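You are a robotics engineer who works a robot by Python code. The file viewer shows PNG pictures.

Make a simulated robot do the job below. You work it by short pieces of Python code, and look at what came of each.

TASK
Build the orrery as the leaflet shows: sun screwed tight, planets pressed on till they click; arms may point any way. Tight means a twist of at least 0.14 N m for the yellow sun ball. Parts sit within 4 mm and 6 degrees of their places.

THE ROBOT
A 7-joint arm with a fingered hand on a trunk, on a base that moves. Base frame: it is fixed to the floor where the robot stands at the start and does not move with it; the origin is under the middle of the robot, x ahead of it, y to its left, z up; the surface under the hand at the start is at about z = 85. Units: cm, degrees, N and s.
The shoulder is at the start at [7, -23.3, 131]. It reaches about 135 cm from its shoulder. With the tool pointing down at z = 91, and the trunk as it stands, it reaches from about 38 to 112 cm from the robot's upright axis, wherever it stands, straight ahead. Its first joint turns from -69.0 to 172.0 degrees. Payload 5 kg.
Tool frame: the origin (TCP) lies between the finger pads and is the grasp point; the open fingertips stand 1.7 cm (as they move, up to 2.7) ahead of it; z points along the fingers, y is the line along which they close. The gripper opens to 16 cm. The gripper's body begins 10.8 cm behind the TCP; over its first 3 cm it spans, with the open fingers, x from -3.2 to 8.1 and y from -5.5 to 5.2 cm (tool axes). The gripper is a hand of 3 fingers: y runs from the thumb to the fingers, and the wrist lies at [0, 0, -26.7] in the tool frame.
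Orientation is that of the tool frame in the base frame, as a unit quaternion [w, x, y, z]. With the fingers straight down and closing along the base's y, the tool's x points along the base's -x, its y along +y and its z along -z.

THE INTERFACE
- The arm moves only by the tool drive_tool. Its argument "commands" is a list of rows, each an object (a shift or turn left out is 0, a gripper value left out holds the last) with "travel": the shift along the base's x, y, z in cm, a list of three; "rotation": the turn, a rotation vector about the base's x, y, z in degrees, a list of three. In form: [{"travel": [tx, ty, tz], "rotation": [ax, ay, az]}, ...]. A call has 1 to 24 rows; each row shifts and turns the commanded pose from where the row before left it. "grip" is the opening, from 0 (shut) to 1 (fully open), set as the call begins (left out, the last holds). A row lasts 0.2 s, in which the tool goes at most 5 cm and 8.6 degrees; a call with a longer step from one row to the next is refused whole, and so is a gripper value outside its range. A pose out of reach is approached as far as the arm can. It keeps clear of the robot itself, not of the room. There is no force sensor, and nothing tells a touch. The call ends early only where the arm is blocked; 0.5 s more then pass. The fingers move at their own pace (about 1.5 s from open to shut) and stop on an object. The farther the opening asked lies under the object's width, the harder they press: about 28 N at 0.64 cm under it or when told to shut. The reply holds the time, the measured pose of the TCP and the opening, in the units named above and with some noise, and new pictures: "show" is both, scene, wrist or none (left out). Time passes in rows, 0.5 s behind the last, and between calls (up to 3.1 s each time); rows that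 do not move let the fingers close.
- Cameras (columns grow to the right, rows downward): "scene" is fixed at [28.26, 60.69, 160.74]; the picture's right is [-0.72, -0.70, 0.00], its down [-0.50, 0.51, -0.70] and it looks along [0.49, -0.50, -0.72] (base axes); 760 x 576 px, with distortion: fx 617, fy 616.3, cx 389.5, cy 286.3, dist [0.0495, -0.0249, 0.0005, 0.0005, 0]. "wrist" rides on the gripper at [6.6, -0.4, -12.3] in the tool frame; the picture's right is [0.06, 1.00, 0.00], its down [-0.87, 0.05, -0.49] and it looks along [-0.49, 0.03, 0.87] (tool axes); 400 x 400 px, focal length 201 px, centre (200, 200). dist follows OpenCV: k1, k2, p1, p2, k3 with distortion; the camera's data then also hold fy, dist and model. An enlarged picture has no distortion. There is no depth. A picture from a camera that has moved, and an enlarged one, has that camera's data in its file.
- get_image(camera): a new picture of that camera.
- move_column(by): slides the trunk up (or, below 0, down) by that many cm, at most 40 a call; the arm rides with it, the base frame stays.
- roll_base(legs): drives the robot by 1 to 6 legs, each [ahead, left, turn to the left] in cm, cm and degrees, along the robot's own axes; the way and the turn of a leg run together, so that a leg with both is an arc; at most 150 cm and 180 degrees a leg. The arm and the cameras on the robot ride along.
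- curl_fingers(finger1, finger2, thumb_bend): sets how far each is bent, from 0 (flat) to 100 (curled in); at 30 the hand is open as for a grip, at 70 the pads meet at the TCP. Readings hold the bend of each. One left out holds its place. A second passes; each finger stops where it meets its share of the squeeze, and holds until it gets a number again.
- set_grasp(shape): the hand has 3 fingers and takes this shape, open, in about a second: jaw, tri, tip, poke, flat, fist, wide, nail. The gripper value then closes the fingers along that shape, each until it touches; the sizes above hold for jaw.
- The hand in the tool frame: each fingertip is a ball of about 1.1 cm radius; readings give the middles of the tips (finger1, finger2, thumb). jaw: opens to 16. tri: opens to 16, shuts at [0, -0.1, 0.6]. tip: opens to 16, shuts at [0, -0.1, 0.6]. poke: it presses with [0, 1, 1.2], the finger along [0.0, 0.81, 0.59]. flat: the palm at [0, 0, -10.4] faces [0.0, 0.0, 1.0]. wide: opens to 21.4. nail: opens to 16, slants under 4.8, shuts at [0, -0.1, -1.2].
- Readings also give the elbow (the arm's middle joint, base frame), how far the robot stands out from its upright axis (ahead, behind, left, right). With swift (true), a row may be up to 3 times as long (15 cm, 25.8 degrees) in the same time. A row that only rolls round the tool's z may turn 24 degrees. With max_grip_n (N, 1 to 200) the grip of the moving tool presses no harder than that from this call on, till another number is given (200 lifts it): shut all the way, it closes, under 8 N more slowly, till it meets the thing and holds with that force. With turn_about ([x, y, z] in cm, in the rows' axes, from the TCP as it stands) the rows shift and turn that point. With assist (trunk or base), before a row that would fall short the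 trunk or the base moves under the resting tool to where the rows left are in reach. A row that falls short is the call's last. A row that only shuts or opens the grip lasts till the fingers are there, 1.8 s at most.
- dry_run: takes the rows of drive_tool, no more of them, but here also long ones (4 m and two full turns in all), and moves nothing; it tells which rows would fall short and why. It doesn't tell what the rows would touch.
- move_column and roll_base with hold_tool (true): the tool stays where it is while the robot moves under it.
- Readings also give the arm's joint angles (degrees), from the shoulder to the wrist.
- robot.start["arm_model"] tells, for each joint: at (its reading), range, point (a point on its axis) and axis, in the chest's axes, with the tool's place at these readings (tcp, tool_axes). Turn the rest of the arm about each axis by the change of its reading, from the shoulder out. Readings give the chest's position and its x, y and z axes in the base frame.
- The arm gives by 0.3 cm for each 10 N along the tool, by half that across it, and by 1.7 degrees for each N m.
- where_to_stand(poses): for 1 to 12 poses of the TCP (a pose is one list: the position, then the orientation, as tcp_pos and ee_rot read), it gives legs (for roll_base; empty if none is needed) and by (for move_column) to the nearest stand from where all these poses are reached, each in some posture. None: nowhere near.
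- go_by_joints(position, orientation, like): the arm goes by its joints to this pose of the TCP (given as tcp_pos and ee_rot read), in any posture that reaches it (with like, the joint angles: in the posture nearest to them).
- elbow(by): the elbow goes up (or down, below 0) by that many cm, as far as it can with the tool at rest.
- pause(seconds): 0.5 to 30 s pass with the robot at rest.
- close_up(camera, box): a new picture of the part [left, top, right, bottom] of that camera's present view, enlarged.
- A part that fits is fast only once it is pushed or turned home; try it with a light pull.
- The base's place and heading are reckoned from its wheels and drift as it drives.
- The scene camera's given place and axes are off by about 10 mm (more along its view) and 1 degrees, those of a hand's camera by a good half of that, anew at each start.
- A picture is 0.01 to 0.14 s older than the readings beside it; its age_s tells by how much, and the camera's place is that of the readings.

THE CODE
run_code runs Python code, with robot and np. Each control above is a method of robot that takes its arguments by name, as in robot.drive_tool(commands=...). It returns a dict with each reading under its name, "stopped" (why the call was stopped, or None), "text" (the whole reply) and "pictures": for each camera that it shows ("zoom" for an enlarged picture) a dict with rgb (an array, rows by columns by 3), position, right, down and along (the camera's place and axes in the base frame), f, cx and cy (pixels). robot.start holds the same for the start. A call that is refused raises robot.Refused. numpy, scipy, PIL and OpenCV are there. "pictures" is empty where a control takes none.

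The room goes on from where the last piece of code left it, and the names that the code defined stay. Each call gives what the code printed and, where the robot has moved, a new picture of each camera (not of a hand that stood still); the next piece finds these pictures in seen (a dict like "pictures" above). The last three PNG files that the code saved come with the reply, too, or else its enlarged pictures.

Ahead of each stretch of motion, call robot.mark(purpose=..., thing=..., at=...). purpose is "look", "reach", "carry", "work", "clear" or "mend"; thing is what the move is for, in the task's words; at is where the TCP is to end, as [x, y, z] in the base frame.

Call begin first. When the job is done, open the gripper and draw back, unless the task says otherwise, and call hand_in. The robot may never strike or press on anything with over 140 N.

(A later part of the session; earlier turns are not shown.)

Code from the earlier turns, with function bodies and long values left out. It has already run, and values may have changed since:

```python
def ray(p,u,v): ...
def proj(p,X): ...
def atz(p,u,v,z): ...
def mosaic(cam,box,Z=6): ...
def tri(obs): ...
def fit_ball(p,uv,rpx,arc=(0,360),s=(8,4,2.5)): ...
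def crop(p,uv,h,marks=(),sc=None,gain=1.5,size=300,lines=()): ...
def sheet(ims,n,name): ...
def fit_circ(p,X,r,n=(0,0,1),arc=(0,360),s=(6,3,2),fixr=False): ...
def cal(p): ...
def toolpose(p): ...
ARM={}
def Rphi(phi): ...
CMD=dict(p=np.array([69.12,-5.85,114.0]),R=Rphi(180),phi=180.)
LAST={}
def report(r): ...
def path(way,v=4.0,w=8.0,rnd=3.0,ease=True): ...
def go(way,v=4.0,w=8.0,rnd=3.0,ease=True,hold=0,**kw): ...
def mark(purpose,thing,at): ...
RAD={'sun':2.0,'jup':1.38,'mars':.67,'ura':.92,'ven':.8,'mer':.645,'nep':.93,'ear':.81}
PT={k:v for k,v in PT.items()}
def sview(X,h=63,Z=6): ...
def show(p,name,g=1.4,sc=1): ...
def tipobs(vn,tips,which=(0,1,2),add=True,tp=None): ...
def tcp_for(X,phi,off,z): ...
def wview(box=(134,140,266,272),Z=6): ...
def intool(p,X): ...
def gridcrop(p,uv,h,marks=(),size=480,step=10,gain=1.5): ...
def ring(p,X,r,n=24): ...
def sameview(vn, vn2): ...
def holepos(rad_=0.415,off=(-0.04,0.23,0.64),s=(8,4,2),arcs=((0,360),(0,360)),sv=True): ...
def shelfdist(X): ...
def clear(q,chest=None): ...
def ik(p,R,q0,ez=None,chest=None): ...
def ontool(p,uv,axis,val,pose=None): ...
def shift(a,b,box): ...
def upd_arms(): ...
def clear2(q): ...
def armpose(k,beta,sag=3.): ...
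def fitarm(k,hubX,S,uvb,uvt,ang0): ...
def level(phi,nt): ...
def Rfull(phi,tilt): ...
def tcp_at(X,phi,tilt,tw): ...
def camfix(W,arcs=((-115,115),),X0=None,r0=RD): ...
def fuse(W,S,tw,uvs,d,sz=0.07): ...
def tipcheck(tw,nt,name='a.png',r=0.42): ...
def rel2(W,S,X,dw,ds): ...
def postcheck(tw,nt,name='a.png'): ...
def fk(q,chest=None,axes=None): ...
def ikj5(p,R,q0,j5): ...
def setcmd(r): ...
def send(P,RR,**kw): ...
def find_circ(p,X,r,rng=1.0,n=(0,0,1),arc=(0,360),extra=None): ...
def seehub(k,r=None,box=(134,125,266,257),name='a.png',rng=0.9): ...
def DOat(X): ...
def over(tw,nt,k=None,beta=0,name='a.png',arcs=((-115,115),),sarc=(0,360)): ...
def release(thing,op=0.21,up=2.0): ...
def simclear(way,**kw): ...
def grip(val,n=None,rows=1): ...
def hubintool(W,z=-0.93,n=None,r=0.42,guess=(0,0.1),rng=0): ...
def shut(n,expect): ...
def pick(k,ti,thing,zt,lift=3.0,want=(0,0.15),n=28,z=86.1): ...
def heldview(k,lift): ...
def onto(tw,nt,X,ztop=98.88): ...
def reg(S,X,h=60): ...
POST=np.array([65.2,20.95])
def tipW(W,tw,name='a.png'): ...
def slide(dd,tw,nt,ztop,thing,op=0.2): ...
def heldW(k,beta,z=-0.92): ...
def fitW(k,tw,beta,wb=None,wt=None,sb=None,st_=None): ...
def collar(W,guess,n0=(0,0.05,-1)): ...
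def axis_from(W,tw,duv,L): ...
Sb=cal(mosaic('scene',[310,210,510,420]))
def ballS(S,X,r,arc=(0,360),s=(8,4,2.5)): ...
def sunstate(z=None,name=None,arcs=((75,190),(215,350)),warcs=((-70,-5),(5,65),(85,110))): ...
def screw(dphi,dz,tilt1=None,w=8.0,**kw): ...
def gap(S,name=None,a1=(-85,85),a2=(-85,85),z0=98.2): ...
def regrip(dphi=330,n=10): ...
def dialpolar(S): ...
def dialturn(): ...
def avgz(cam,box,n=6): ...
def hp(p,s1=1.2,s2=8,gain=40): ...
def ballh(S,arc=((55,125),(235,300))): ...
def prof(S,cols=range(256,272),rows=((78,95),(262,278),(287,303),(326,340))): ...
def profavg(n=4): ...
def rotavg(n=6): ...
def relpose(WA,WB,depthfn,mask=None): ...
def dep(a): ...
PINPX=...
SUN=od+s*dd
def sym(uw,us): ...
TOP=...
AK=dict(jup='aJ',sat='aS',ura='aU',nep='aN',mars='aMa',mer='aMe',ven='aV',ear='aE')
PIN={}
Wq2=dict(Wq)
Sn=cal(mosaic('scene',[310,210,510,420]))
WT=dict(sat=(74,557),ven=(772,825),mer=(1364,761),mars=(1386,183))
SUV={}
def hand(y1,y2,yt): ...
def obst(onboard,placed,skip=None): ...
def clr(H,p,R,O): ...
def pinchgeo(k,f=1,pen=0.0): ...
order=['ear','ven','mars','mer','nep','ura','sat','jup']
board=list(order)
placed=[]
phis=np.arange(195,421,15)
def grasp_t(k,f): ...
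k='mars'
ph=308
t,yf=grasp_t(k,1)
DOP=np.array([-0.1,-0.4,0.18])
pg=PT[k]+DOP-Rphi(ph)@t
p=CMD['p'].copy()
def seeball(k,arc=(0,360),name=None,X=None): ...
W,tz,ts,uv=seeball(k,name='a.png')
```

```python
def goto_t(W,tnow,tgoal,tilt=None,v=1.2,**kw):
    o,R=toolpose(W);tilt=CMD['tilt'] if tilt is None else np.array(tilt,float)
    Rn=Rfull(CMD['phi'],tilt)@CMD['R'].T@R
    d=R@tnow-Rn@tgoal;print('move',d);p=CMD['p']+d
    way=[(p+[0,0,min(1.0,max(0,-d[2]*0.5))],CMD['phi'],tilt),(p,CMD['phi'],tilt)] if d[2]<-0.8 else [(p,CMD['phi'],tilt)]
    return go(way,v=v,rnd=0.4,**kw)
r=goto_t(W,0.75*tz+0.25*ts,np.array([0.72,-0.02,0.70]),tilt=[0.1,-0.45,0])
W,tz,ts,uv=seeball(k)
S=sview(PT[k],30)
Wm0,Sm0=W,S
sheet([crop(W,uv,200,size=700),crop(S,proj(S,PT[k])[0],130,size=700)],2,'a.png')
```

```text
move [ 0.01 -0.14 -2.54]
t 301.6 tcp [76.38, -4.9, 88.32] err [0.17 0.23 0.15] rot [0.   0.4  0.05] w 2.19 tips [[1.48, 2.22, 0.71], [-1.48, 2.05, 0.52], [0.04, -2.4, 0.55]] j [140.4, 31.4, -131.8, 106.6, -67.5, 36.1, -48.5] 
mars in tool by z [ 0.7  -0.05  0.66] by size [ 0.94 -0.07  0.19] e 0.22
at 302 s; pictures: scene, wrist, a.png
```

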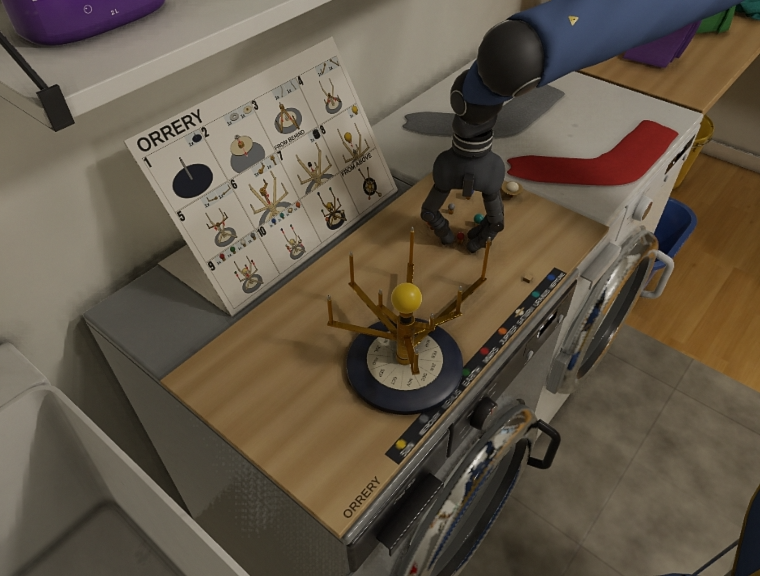

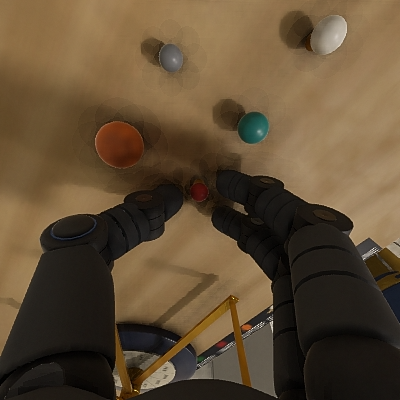

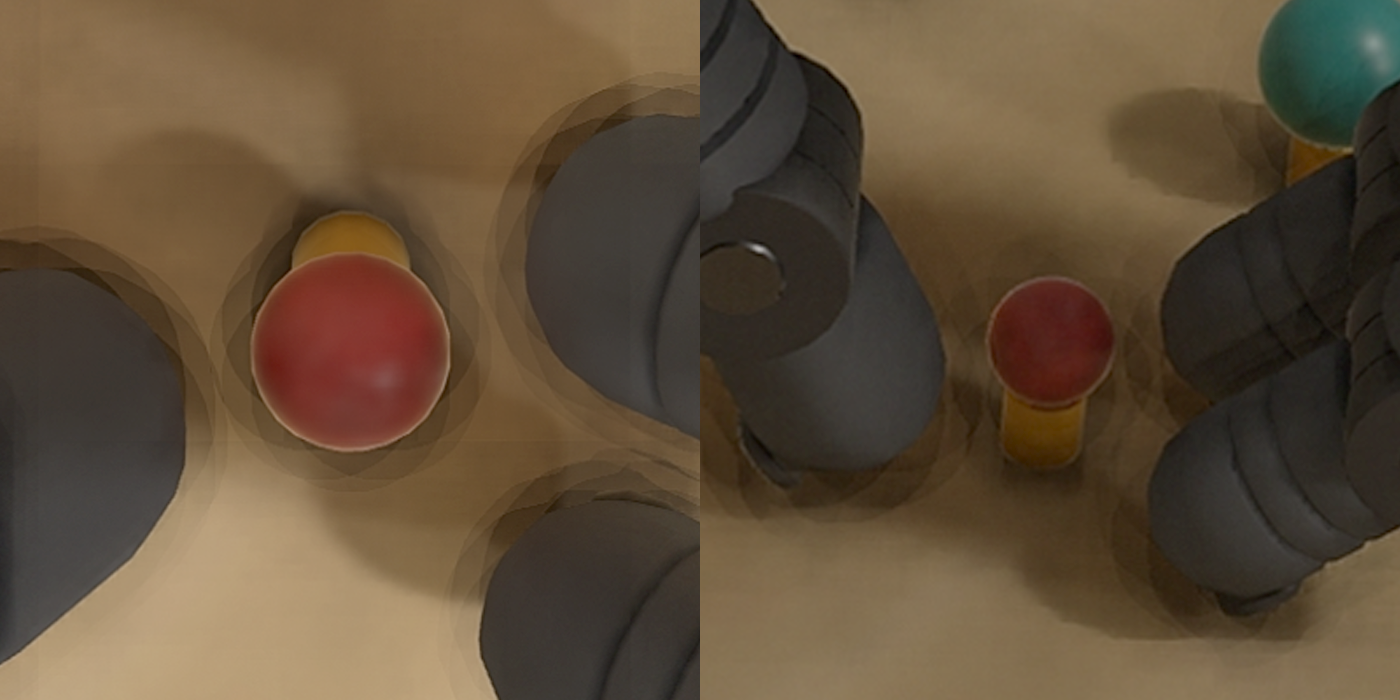

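```python
r=robot.curl_fingers(finger1=69.5,thumb_bend=69.5);report(r);print(r['bend'])
W,tz,ts,uv=seeball(k,arc=((40,130),(215,305)))
S=sview(PT[k],30)
uv0=proj(Wm0,PT[k]+[0,-0.25,0])[0];us=proj(S,PT[k])[0]
sheet([crop(Wm0,uv,150,size=500),crop(Sm0,us,90,size=500),crop(W,uv,150,size=500),crop(S,us,90,size=500)],2,'a.png')
```

```text
t 302.9 tcp [76.38, -4.9, 88.36] err [0.17 0.23 0.19] rot [0.   0.4  0.05] w 1.74 tips [[1.56, 1.51, 0.68], [-1.48, 2.05, 0.52], [-0.02, -1.38, 0.56]] j [140.4, 31.4, -131.8, 106.5, -67.5, 36.2, -48.5] 
[68.0, 65.0, 70.0]
mars in tool by z [0.67 0.14 0.71] by size [0.81 0.13 0.43] e 0.16
at 303 s; pictures: scene, wrist, a.png
```

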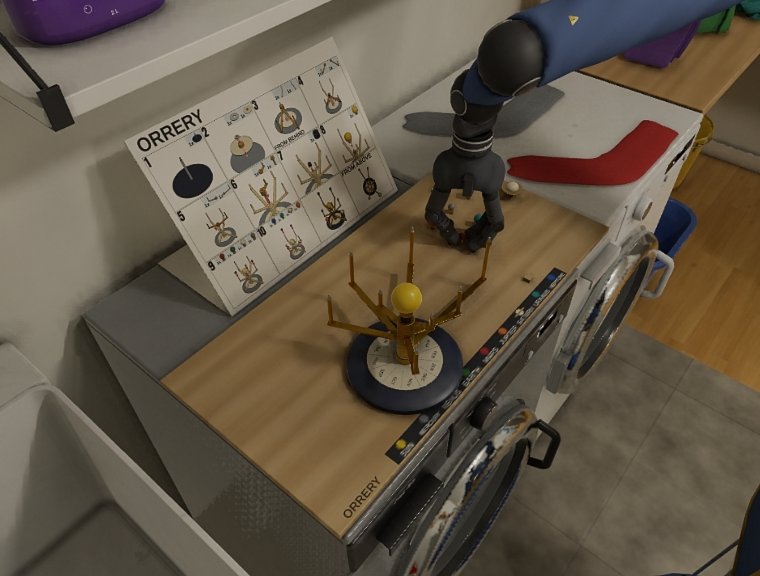

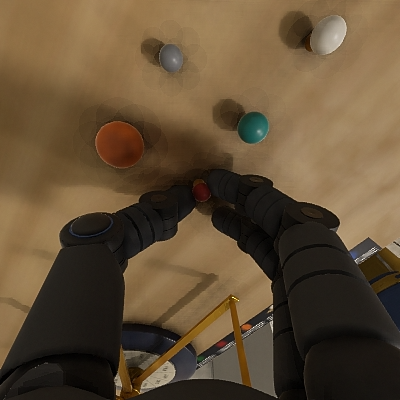

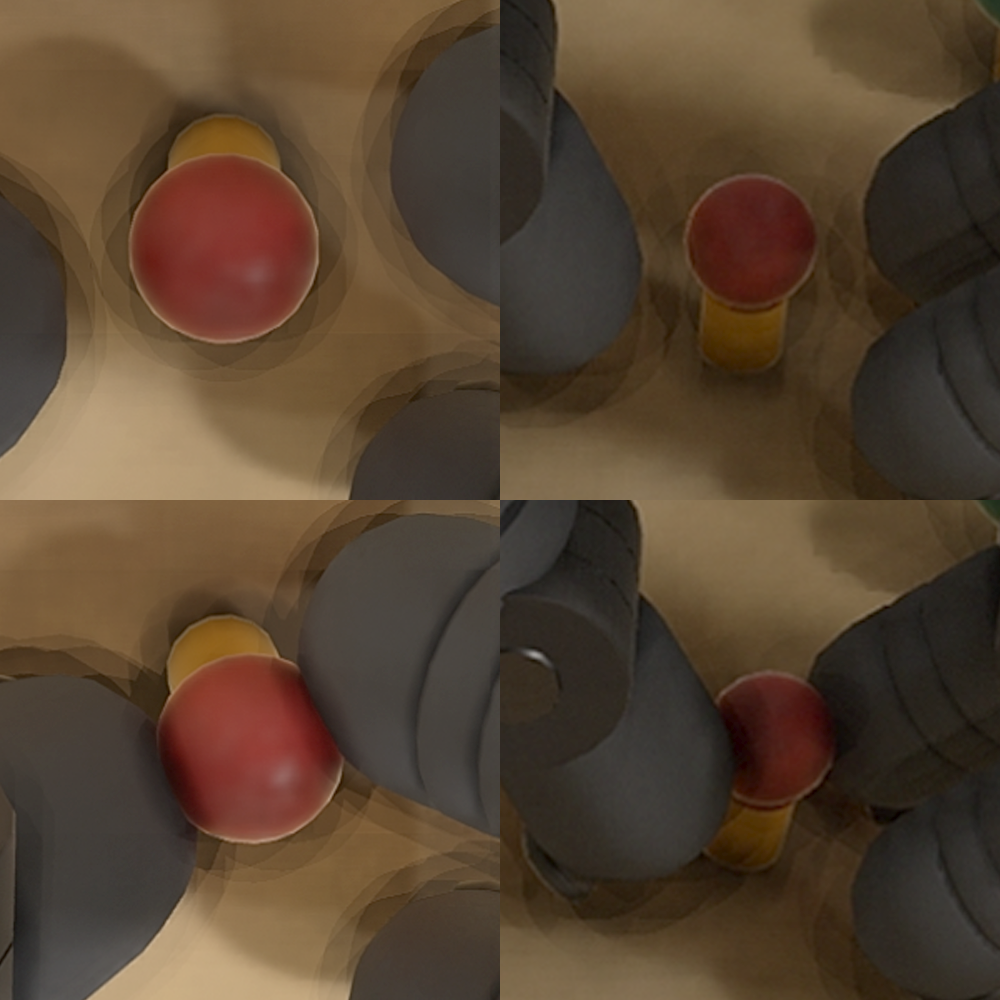

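```python
LK={k:PT[k][2]-86.17 for k in order};RS=0.42
def axisW(W,k,zt=0.7,n0=(0,0,-1),barc=((40,130),(215,305)),sarc=(-75,75),t0=None,rs=None,s=(8,4,2)):
    """ball centre and up axis of a planet, in the tool frame, from the hand camera"""
    o,R=toolpose(W);t0=np.array([0.7,0.1,zt]) if t0 is None else np.array(t0,float)
    X=o+R@t0;uv=proj(W,X)[0]
    uv,al,E,e=fit_ball(W,uv,RAD[k]*W['f']/((X-W['position'])@W['along']),arc=barc,s=(12,5,2.5))
    t=ontool(W,uv,2,zt);C=o+R@t;n=R@np.array(n0,float);n/=np.linalg.norm(n);L=LK[k]
    for i in range(3):
        M,rr,Es,es=fit_circ(W,C-L*n,RS if rs is None else rs,n=n,arc=sarc,fixr=True,s=s if i==0 else (3,2))
        a=W['position'];d=(M-a)/np.linalg.norm(M-a);b=(C-a)@d;M=a+d*(b+np.sqrt(L*L-((C-a)@(C-a)-b*b)));n=(C-M)/L
    return t,R.T@n,dict(E=E,Es=Es,uv=uv,e=round(e,2),es=round(es,2),uvm=proj(W,M)[0],al=al)
o,R=toolpose(Wm0);print('true up',R.T@[0,0,1])
M,rr,Es,es=fit_circ(Wm0,atz(Wm0,*proj(Wm0,o+R@[0.7,-0.05,2.12])[0],86.17),0.42,arc=(-80,80),s=(8,4,2));print('stem r',rr,es)
RS=round(rr,3)
t0_,n0_,I0=axisW(Wm0,k,0.68,barc=(0,360));print(t0_,n0_,I0['e'],I0['es'])
t1_,n1_,I1=axisW(W,k,0.70,n0=(0,0.13,-1),sarc=(-70,70));print(t1_,n1_,I1['e'],I1['es'])
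sheet([crop(Wm0,I0['uv'],120,[I0['E'],I0['Es']],size=600),crop(W,I1['uv'],120,[I1['E'],I1['Es']],size=600)],2,'a.png')
```

```text
true up [-0. -0. -1.]
stem r 0.44627382814638455 0.223647619626614
[ 0.69 -0.05  0.68] [-0.01 -0.   -1.  ] 0.2 0.23
[0.68 0.14 0.7 ] [-0.01  0.14 -0.99] 0.14 0.18
at 303 s; pictures: a.png
```

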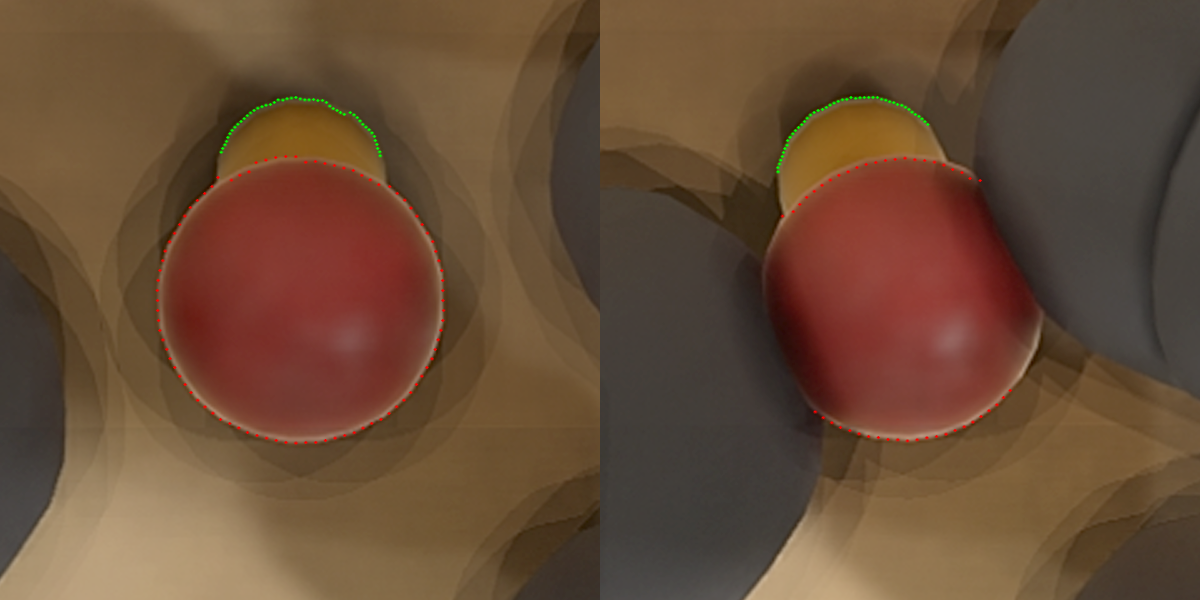

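```python
mark('carry','red planet (Mars)',PIN[k]+[0,0,1.5])
r=go([(CMD['p']+[0,0,2.5],ph)],v=1.2)
W=wview((170,160,235,225));t1_,n1_,I1=axisW(W,k,0.70,n0=n1_,sarc=(-70,70));print(t1_,n1_,I1['e'],I1['es'])
sheet([crop(W,I1['uv'],120,[I1['E'],I1['Es']],size=600)],1,'a.png')
```

```text
t 304.0 tcp [76.23, -4.79, 90.65] err [ 0.02  0.34 -0.02] rot [0.11 0.35 0.05] w 1.71 tips [[1.52, 1.42, 0.72], [-1.48, 2.05, 0.52], [-0.02, -1.38, 0.56]] j [141.8, 31.0, -131.4, 105.3, -69.0, 38.1, -49.8] 
[0.68 0.13 0.7 ] [ 0.03  0.14 -0.99] 0.21 0.31
at 304 s; pictures: scene, wrist, a.png
```

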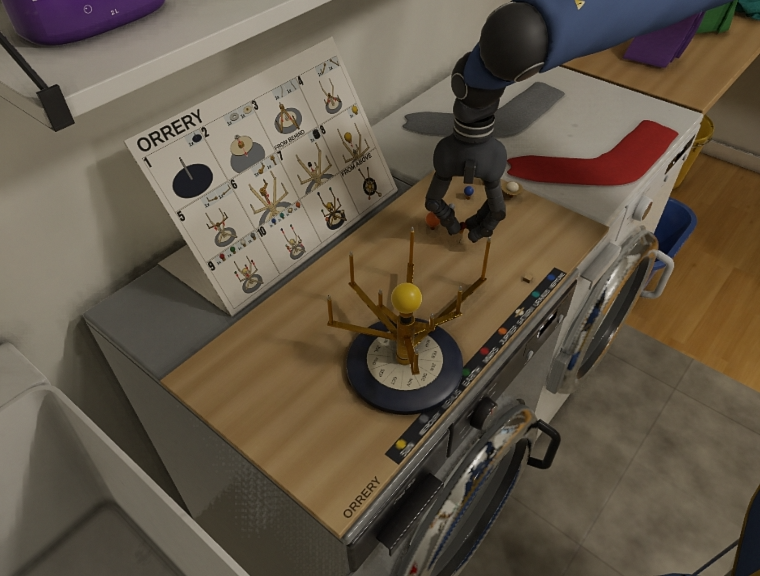

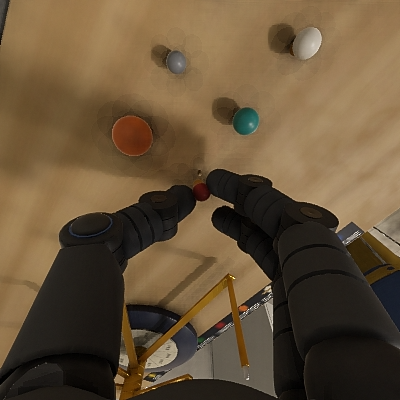

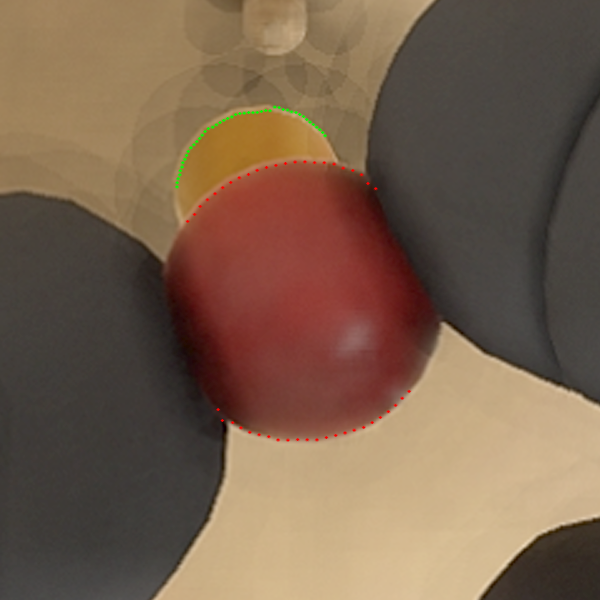

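```python
DOW=np.array([-0.1,-0.44,-0.15]);REc=np.array([0.1,0.35,0])
board=[x for x in order if x!='mars'];placed=[]
def hover_pose(k,ph,t,n,h):
    tl=level(ph,np.array(n))-REc;tm=np.array(t)-LK[k]*np.array(n)
    return tcp_at(PIN[k]+[0,0,h]+DOW,ph,tl+REc,tm),tl
def pathclr(way,k,held=None,ys=None,**kw):
    ft=LAST['fingertips'];H=hand(*(ys or (ft[0][1],ft[1][1],ft[2][1])))
    if held is not None: H=np.vstack([H,np.r_[held,RAD[k] if k!='sat' else 2.05],np.r_[held+np.array([0,0,LK[k]-0.4]),0.5]])
    O=obst(board,placed,k);P_,RR_,_=path(way,**kw);P2=[CMD['p']]+list(P_);R2=[CMD['R']]+list(RR_);c=[]
    for i in range(len(P_)):
        c.append(min(clr(H,P2[i]*(1-s)+P2[i+1]*s-DOW,R2[i+1] if s>.5 else R2[i],O) for s in(.25,.5,.75,1)))
    print('clearance',np.round(c,1));return min(c)
nM=np.array([0.01,0.14,-0.99]);ph=305
hv,tl=hover_pose(k,ph,t1_,nM,0.8);print(hv,tl)
p=CMD['p'].copy()
way=[(p+[-0.5,0.5,7],ph),([72.5,-0.5,103],ph,tl*0.5),(hv+[1,-1.3,1.5],ph,tl),(hv,ph,tl)]
if pathclr(way,k,t1_,v=3.5,rnd=2.5)>0.4:
    r=go(way,v=3.5,rnd=2.5)
    W=wview((170,145,235,211));S=sview(PIN[k]+[0,0,1],22)
    t,n,I=axisW(W,k,0.70,n0=nM,sarc=(-70,70));print(t,n,I['e'],I['es'])
    sheet([crop(W,I['uv']+[0,-70],190,[I['E'],I['Es']],size=700),crop(S,proj(S,PIN[k]+[0,0,1])[0],100,size=700)],2,'a.png')
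```

```text
[ 62.7   12.67 101.13] [-5.19  5.91  0.  ]
clearance [3.1 4.7 5.5 4.6 4.1 3.8 4.  4.4 5.7 3.7 2.8]
t 306.6 tcp [62.83, 13.01, 101.37] err [0.13 0.34 0.24] rot [-0.15  0.48 -0.1 ] w 1.7 tips [[1.52, 1.42, 0.72], [-1.48, 2.05, 0.52], [-0.02, -1.38, 0.56]] j [146.8, 13.3, -121.8, 100.7, -72.9, 57.5, -35.6] 
[0.69 0.13 0.7 ] [ 0.02  0.16 -0.99] 0.33 0.37
at 307 s; pictures: scene, wrist, a.png
```

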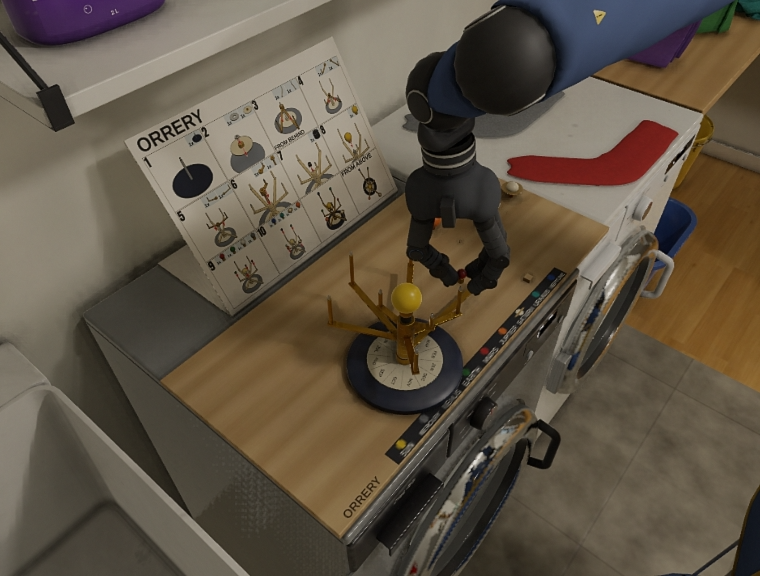

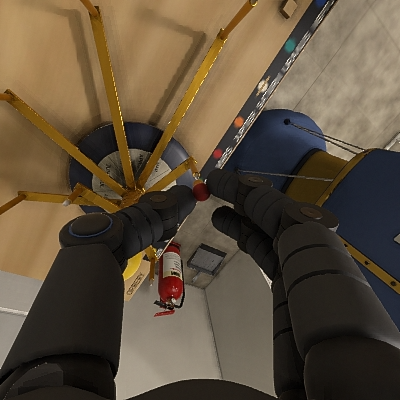

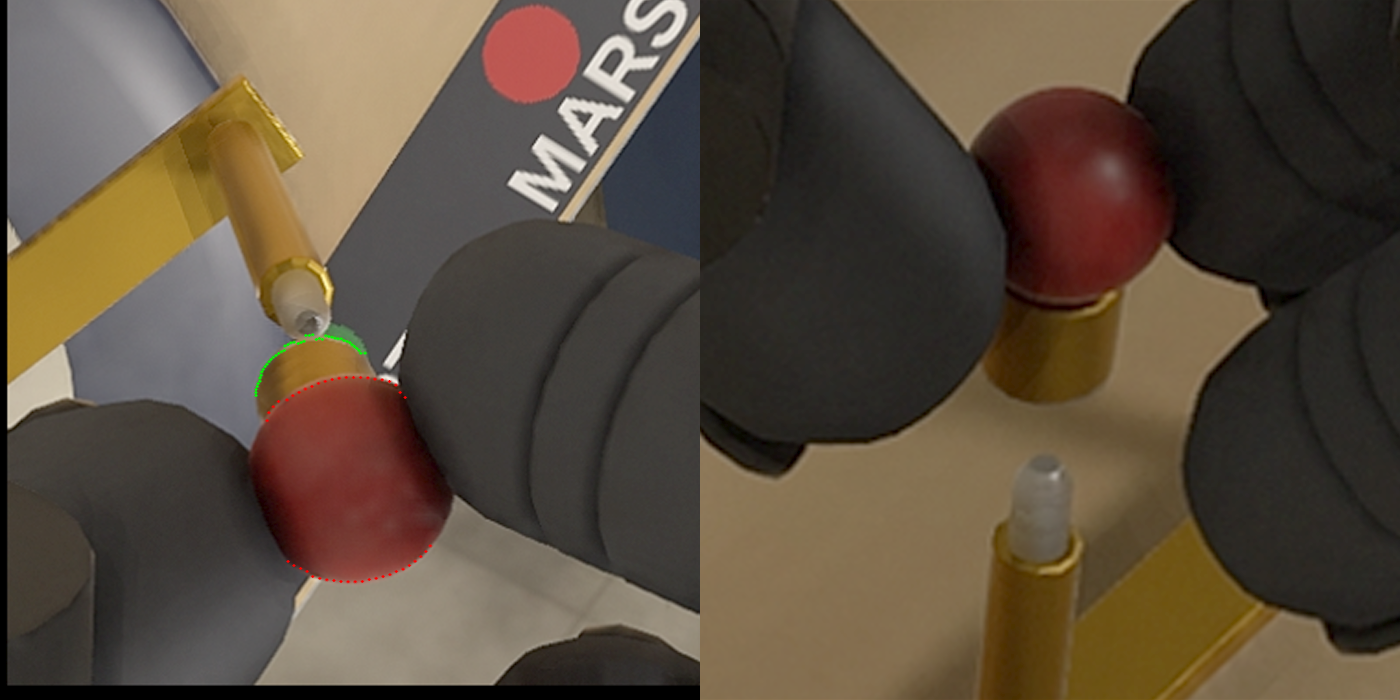

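```python
def cropinv(uv,h,size,xy):
    u,v=int(uv[0]),int(uv[1]);return np.array([u-h,v-h])+(np.array(xy)+0.5)*2*h/size
def seeS(S,k,Xb,barc=((-100,20),(50,110)),sarc=(-70,85),n=(0,0,1)):
    n=np.array(n,float);uv,al,E,e=ballS(S,Xb,RAD[k],arc=barc,s=(14,6,2.5))
    o,d=ray(S,*uv);C=o+d*((Xb-o)@d)
    M,rr,Es,es=fit_circ(S,C-LK[k]*n,RS,n=n,arc=sarc,fixr=True,s=(7,4,2));return dict(uv=uv,uvm=proj(S,M)[0],E=E,Es=Es,e=round(e,2),es=round(es,2))
def align(W,S,I,J,k,pw,ps):
    Wc=dict(W);o,R=toolpose(W)
    # put the hand camera where the ball lies on the scene ray
    a,d=ray(S,*J['uv']);C=o+R@t;Cs=a+d*((C+[0,0.25,0]-a)@d);Wc['position']=W['position']+Cs-C
    Cb,r1=tri([(Wc,I['uv']),(S,J['uv'])]);M,r2=tri([(Wc,I['uvm']),(S,J['uvm'])]);P,r3=tri([(Wc,pw),(S,ps)])
    n=(Cb-M);print('mouth-pin',(M-P).round(3),'axis',(n/np.linalg.norm(n)).round(3),'len',np.linalg.norm(n).round(2),'res',r2[0],r3[0],'pin',P.round(2));return M-P,n/np.linalg.norm(n),P
pw=cropinv(I['uv']+[0,-70],190,700,(310,323));ps=cropinv(proj(S,PIN[k]+[0,0,1])[0],100,700,(346,463))
J=seeS(S,k,PIN[k]+[0,0,1.0+LK[k]]);print(J['e'],J['es'])
d,nw,P=align(W,S,I,J,k,pw,ps);print('axis by wrist',(toolpose(W)[1]@n).round(3))
sheet([crop(W,(pw+I['uvm'])/2,60,[I['Es'],pw,I['uvm']],size=600),crop(S,J['uvm'],80,[J['Es'],ps,J['uvm'],J['E']],size=600)],2,'a.png')
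```

```text
0.28 0.19
mouth-pin [0.03 0.13 1.11] axis [-0.   -0.02  1.  ] len 1.46 res 0.003 0.0 pin [63.07 12.24 98.11]
axis by wrist [-0.01 -0.02  1.  ]
at 307 s; pictures: a.png
```

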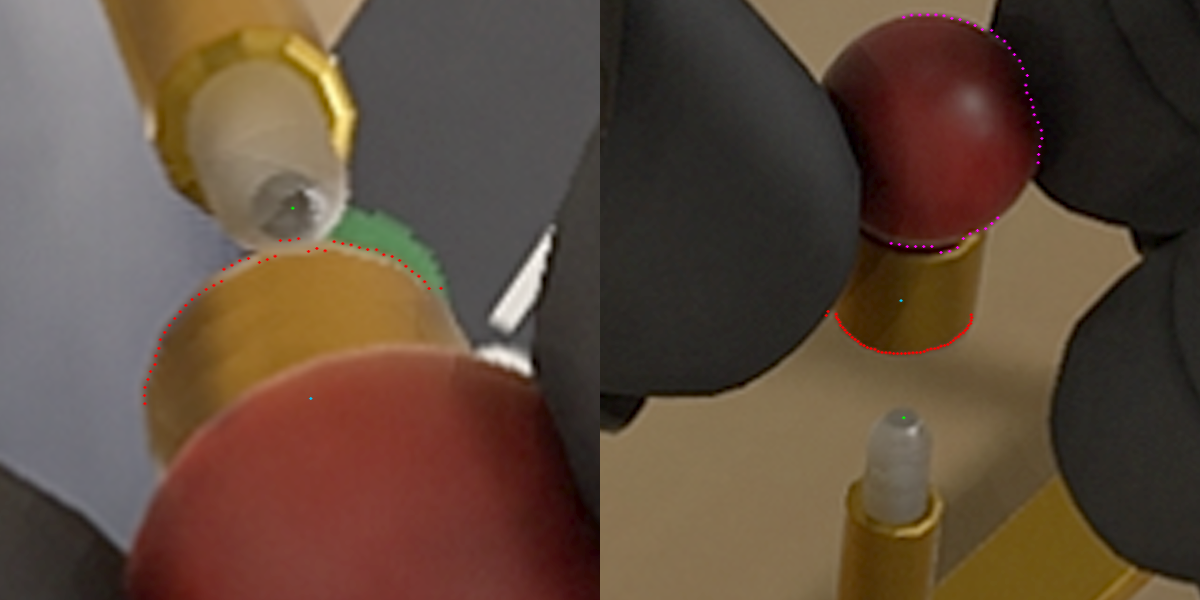

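```python
S_h,W_h=S,W
def mouthgap(S,k,ps,Xp,zguess,sarc=(-70,85),barc=((-100,20),(50,110))):
    """height of the mouth over the pin top, from the scene camera"""
    J=seeS(S,k,Xp+[0,0,zguess+LK[k]],barc=barc,sarc=sarc)
    a,d=ray(S,*ps);P=a+d*((Xp-a)@d);e=proj(S,P+[0,0,1])[0]-ps;nn=np.array([-e[1],e[0]])/np.linalg.norm(e);sc=S['f']/((P-S['position'])@S['along'])
    f=lambda uv:((uv-ps)@e/(e@e),(uv-ps)@nn/sc)
    print('mouth over pin top %.3f side %.3f | ball-L %.3f side %.3f'%(*f(J['uvm']),f(J['uv'])[0]-LK[k],f(J['uv'])[1]),J['e'],J['es']);return J
p=CMD['p']-[d[0],d[1],0];tl=CMD['tilt']+[-0.8,0.2,0]
tm=t-LK[k]*n;mc=p+CMD['R']@tm
r=go([(tcp_at(mc-[0,0,0.7],ph,tl,tm),ph,tl),(tcp_at(mc-[0,0,1.11+0.3],ph,tl,tm),ph,tl)],v=0.4,rnd=0.1)
W=wview((170,145,235,211));S=sview(PIN[k]+[0,0,1],22)
t,n,I=axisW(W,k,0.70,n0=n,sarc=(-70,70));print(t,n,I['e'],I['es'])
J=mouthgap(S,k,ps,P,-0.3)
sheet([crop(W,I['uv']+[0,-70],190,[I['E'],I['Es']],size=700),crop(S,proj(S,PIN[k]+[0,0,1])[0],100,[J['Es'],J['E']],size=700)],2,'a.png')
```

```text
t 307.9 tcp [62.69, 12.82, 99.83] err [0.01 0.26 0.12] rot [-0.13  0.29 -0.25] w 1.7 tips [[1.52, 1.42, 0.72], [-1.48, 2.05, 0.52], [-0.02, -1.38, 0.56]] j [145.9, 13.4, -121.6, 101.7, -72.7, 56.3, -34.6] 
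[0.68 0.13 0.7 ] [ 0.04  0.15 -0.99] 0.19 0.5
mouth over pin top -0.370 side 0.009 | ball-L -0.360 side 0.044 0.32 0.2
at 308 s; pictures: scene, wrist, a.png
```

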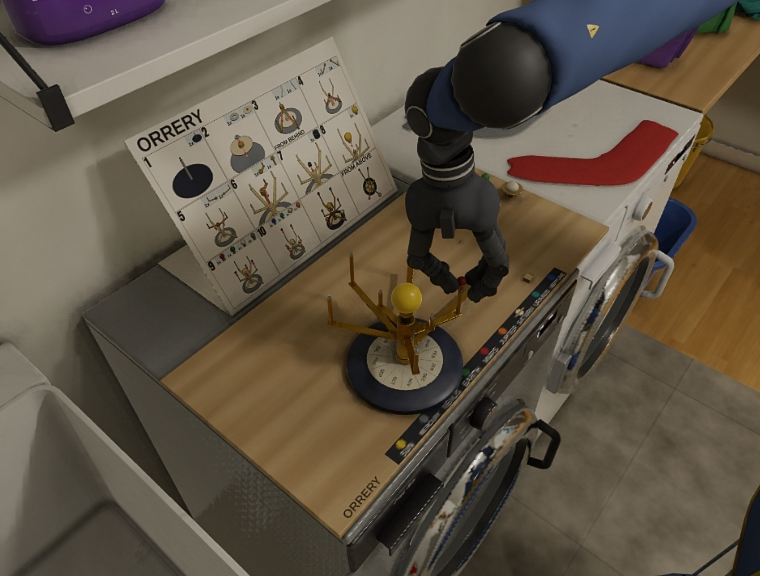

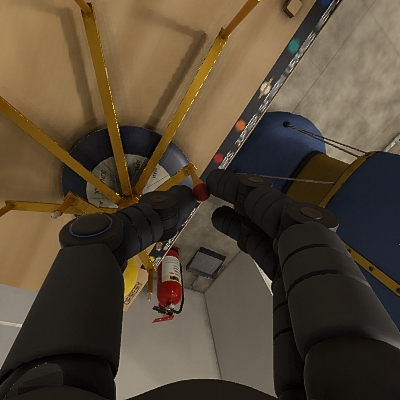

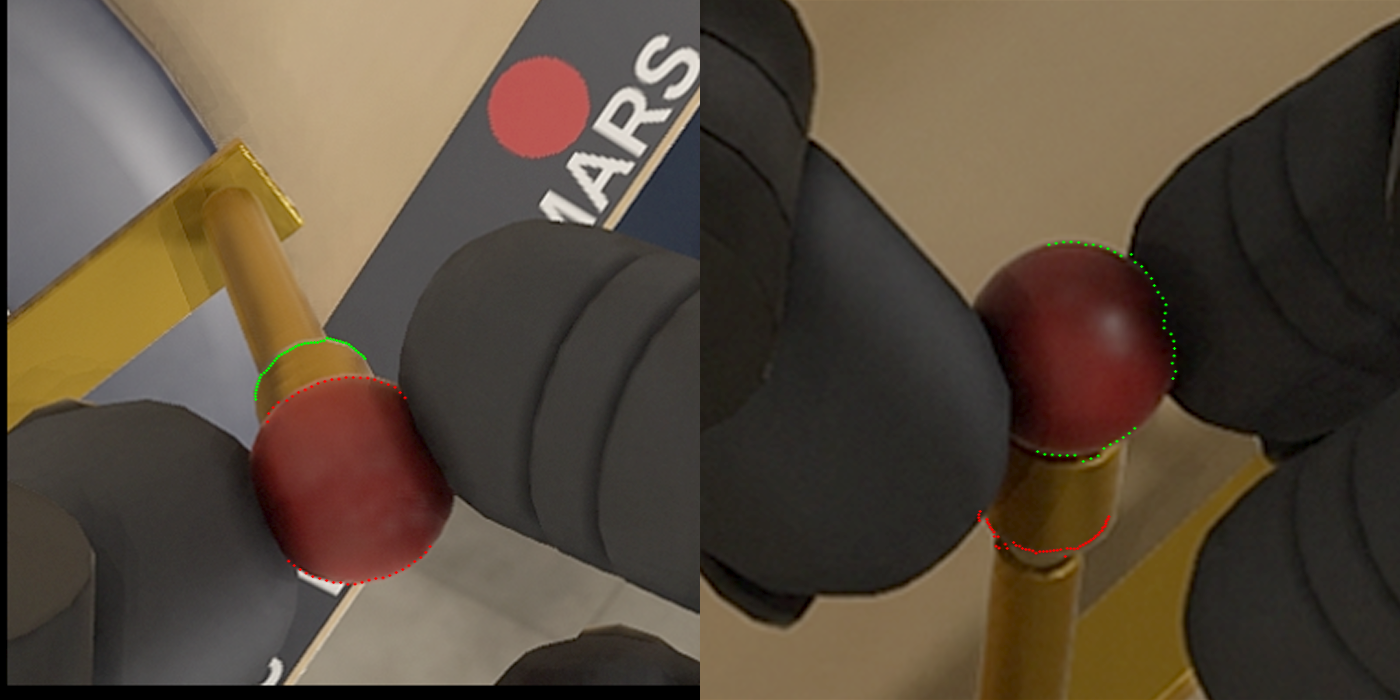

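```python
mark('work','red planet (Mars)',CMD['p']-[0,0,0.6])
r=go([(CMD['p']-[0,0,0.62],ph)],v=0.25)
def look(k,name='a.png',zg=-0.75,t0=None,sarc=(-70,70),wb=((40,130),(215,305)),ss=(-70,85),sb=((-100,20),(50,110))):
    global W,S,t,n,I,J
    W=wview((170,145,235,211) if t[0]>0 else (170,160,235,226));S=sview(PIN[k]+[0,0,1],22)
    t,n,I=axisW(W,k,0.70,n0=n,sarc=sarc,t0=t,barc=wb);print('in tool',t,n,I['e'],I['es'],'ball px',I['uv'],round(I['al']*W['f'],1))
    J=mouthgap(S,k,ps,P,zg,sarc=ss,barc=sb)
    sheet([crop(W,I['uv']+[0,-70],190,[I['E'],I['Es']],size=700),crop(S,proj(S,PIN[k]+[0,0,1])[0],100,[J['E']],size=700)],2,name)
look(k)
```

```text
t 309.2 tcp [62.67, 12.77, 99.27] err [-0.01  0.21  0.18] rot [-0.13  0.28 -0.35] w 1.7 tips [[1.54, 1.56, 0.7], [-1.48, 2.05, 0.52], [0.0, -1.35, 0.46]] j [145.4, 13.5, -121.5, 102.0, -72.4, 55.7, -34.1] 
in tool [0.67 0.19 0.7 ] [ 0.07  0.16 -0.98] 0.33 0.51 ball px [193.64 284.61] 55.9
mouth over pin top -0.819 side 0.047 | ball-L -0.876 side -0.026 0.71 0.38
at 309 s; pictures: scene, wrist, a.png
```

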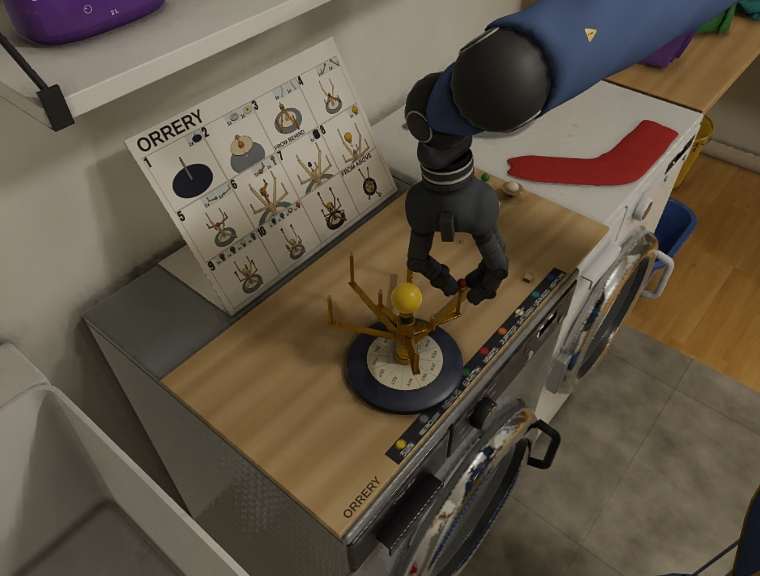

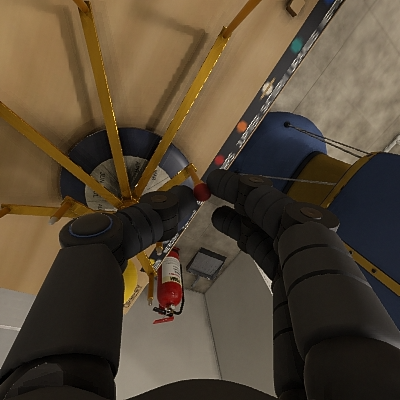

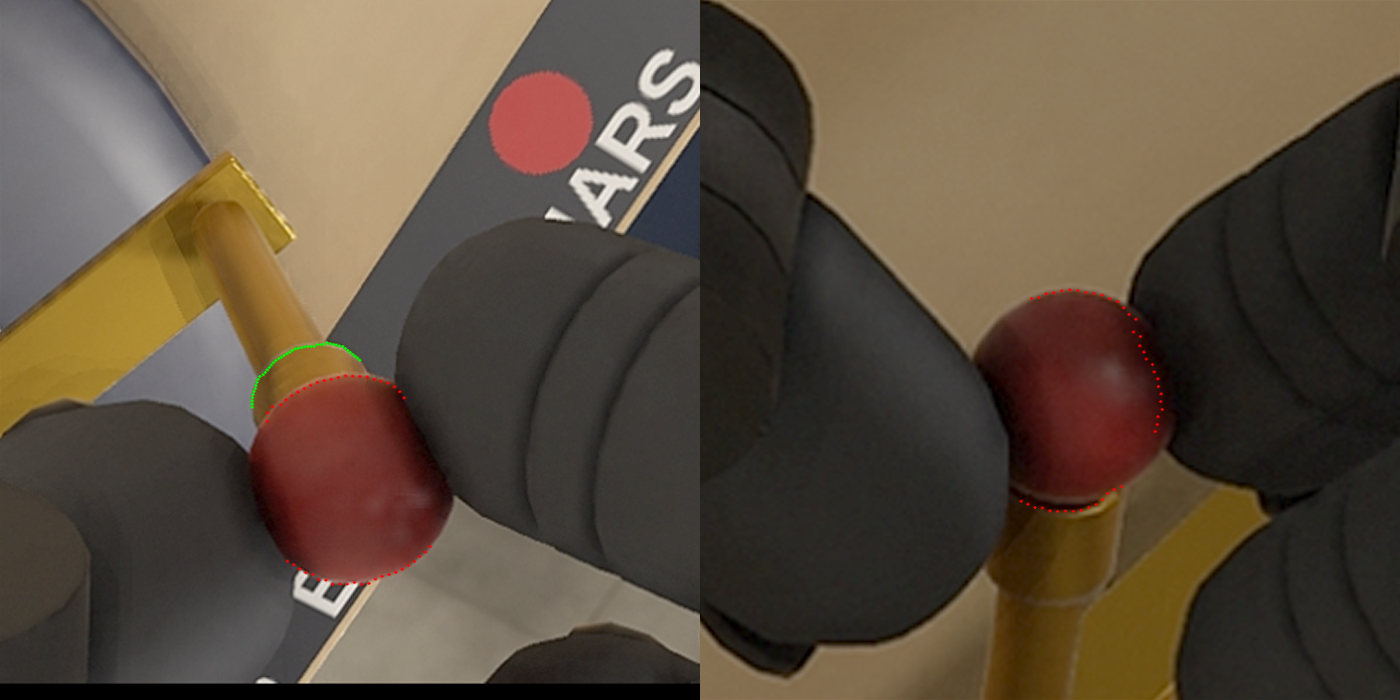

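```python
Sx=cal(mosaic('scene',[310,210,510,420]))
uf=proj(Sb,PIN[k]-[0,0,3.0])[0]
sheet([gridcrop(Sb,uf,110,size=490,step=20),gridcrop(Sn,uf,110,size=490,step=20),gridcrop(Sx,uf,110,size=490,step=20)],3,'a.png')
```

```text
at 309 s; pictures: a.png
```

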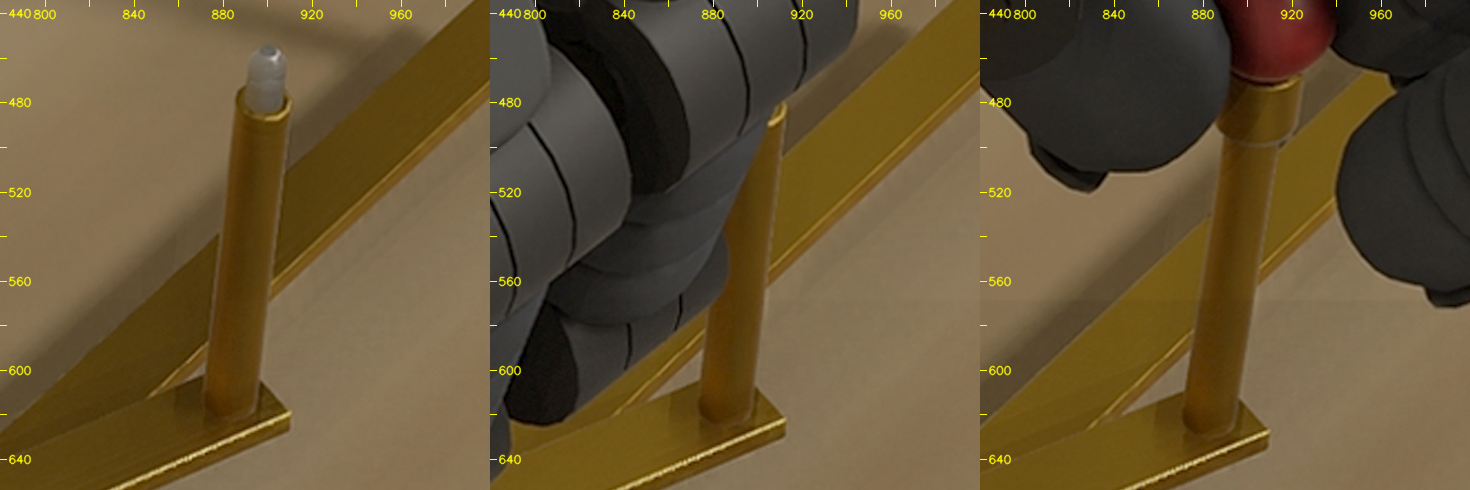

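```python
r=go([(CMD['p']-[0,0,0.3],ph)],v=0.15)
look(k,'b.png',zg=-1.0)
Sy=cal(mosaic('scene',[435,270,485,330]));uf2=proj(Sy,PIN[k]-[0,0,3.0])[0]
sheet([gridcrop(Sb,uf,110,size=490,step=20),gridcrop(Sx,uf,110,size=490,step=20),gridcrop(Sy,uf2,110,size=490,step=20)],3,'a.png')
```

```text
t 310.5 tcp [62.78, 12.68, 99.03] err [0.1  0.12 0.24] rot [-0.13  0.28 -0.35] w 1.62 tips [[1.51, 1.4, 0.72], [-1.48, 2.05, 0.52], [0.06, -1.21, 0.38]] j [145.2, 13.6, -121.4, 102.2, -72.3, 55.4, -33.9] 
in tool [0.49 0.21 0.7 ] [ 0.07  0.17 -0.98] 0.22 0.59 ball px [194.11 298.14] 58.2
mouth over pin top -0.770 side 0.006 | ball-L -0.793 side 0.033 0.28 0.29
at 310 s; pictures: scene, wrist, b.png, a.png
```

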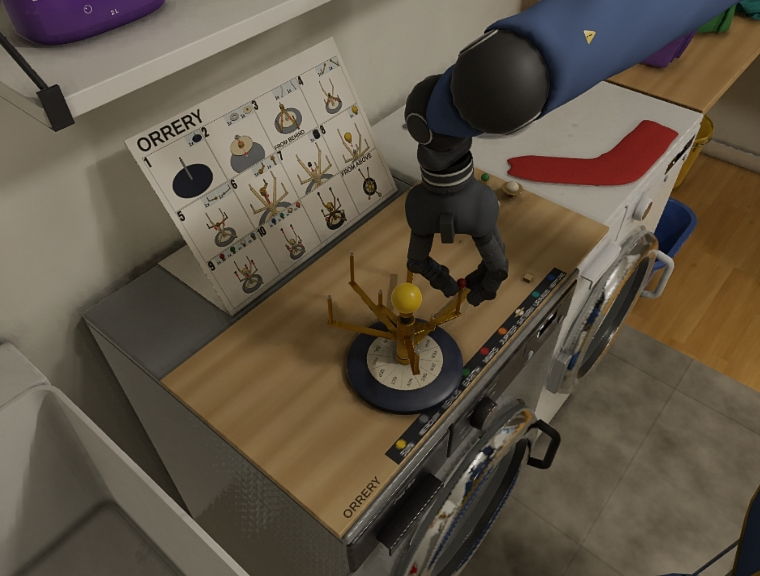

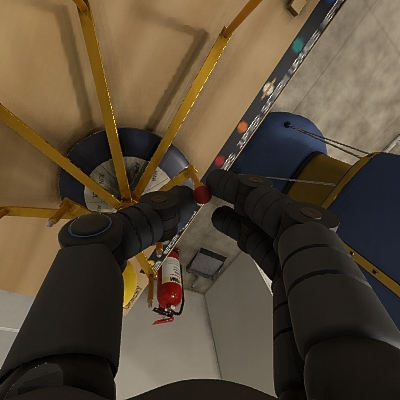

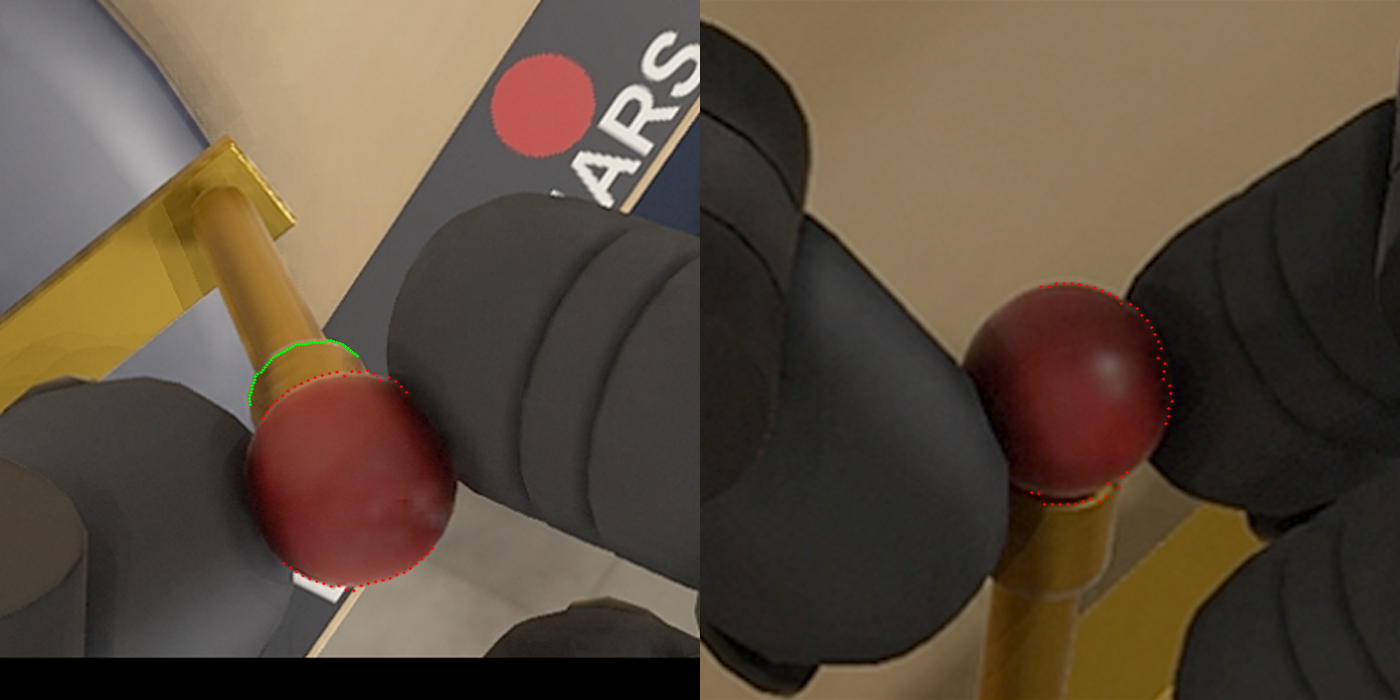

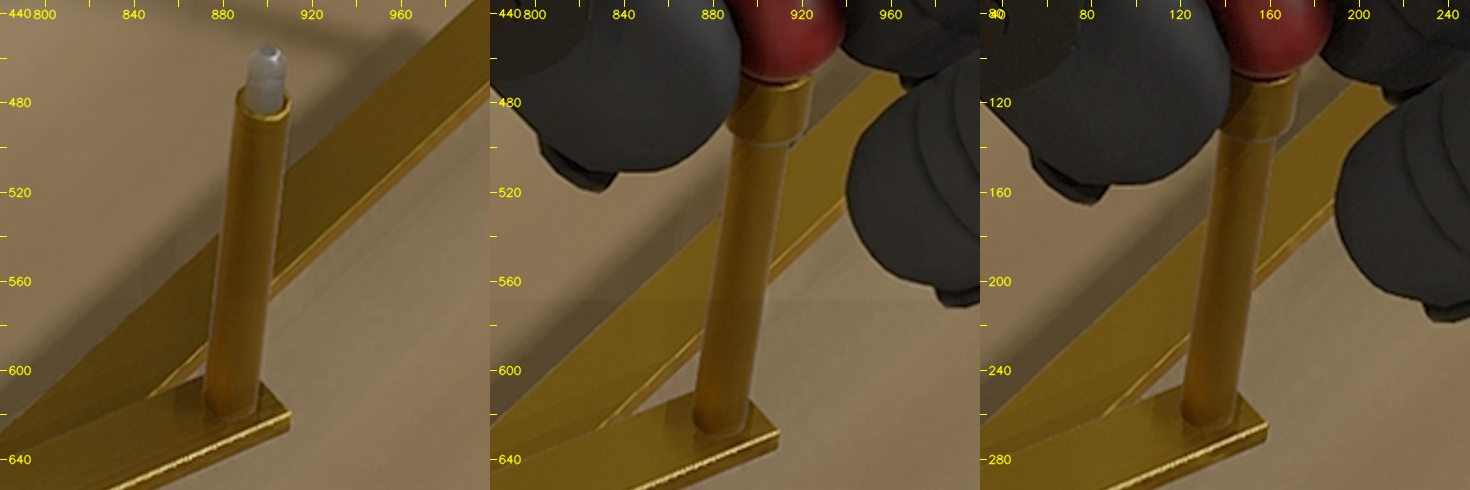

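```python
r=go([(CMD['p']+[0,0,0.6],ph)],v=0.3)
look(k,'b.png',zg=-0.6)
Sz=cal(mosaic('scene',[435,270,485,330]))
sheet([gridcrop(Sb,uf,110,size=490,step=20),gridcrop(Sy,uf2,110,size=490,step=20),gridcrop(Sz,uf2,110,size=490,step=20)],3,'a.png')
```

```text
t 311.7 tcp [62.8, 12.8, 99.48] err [0.12 0.24 0.09] rot [-0.12  0.28 -0.19] w 1.77 tips [[1.51, 1.4, 0.72], [-1.48, 2.05, 0.52], [0.03, -1.44, 0.53]] j [145.5, 13.4, -121.5, 101.7, -72.6, 55.9, -34.4] 
in tool [0.36 0.01 0.7 ] [ 0.02  0.13 -0.99] 0.38 0.46 ball px [177.36 306.42] 57.4
mouth over pin top -0.308 side -0.208 | ball-L -0.320 side -0.242 0.24 0.49
at 312 s; pictures: scene, wrist, b.png, a.png
```

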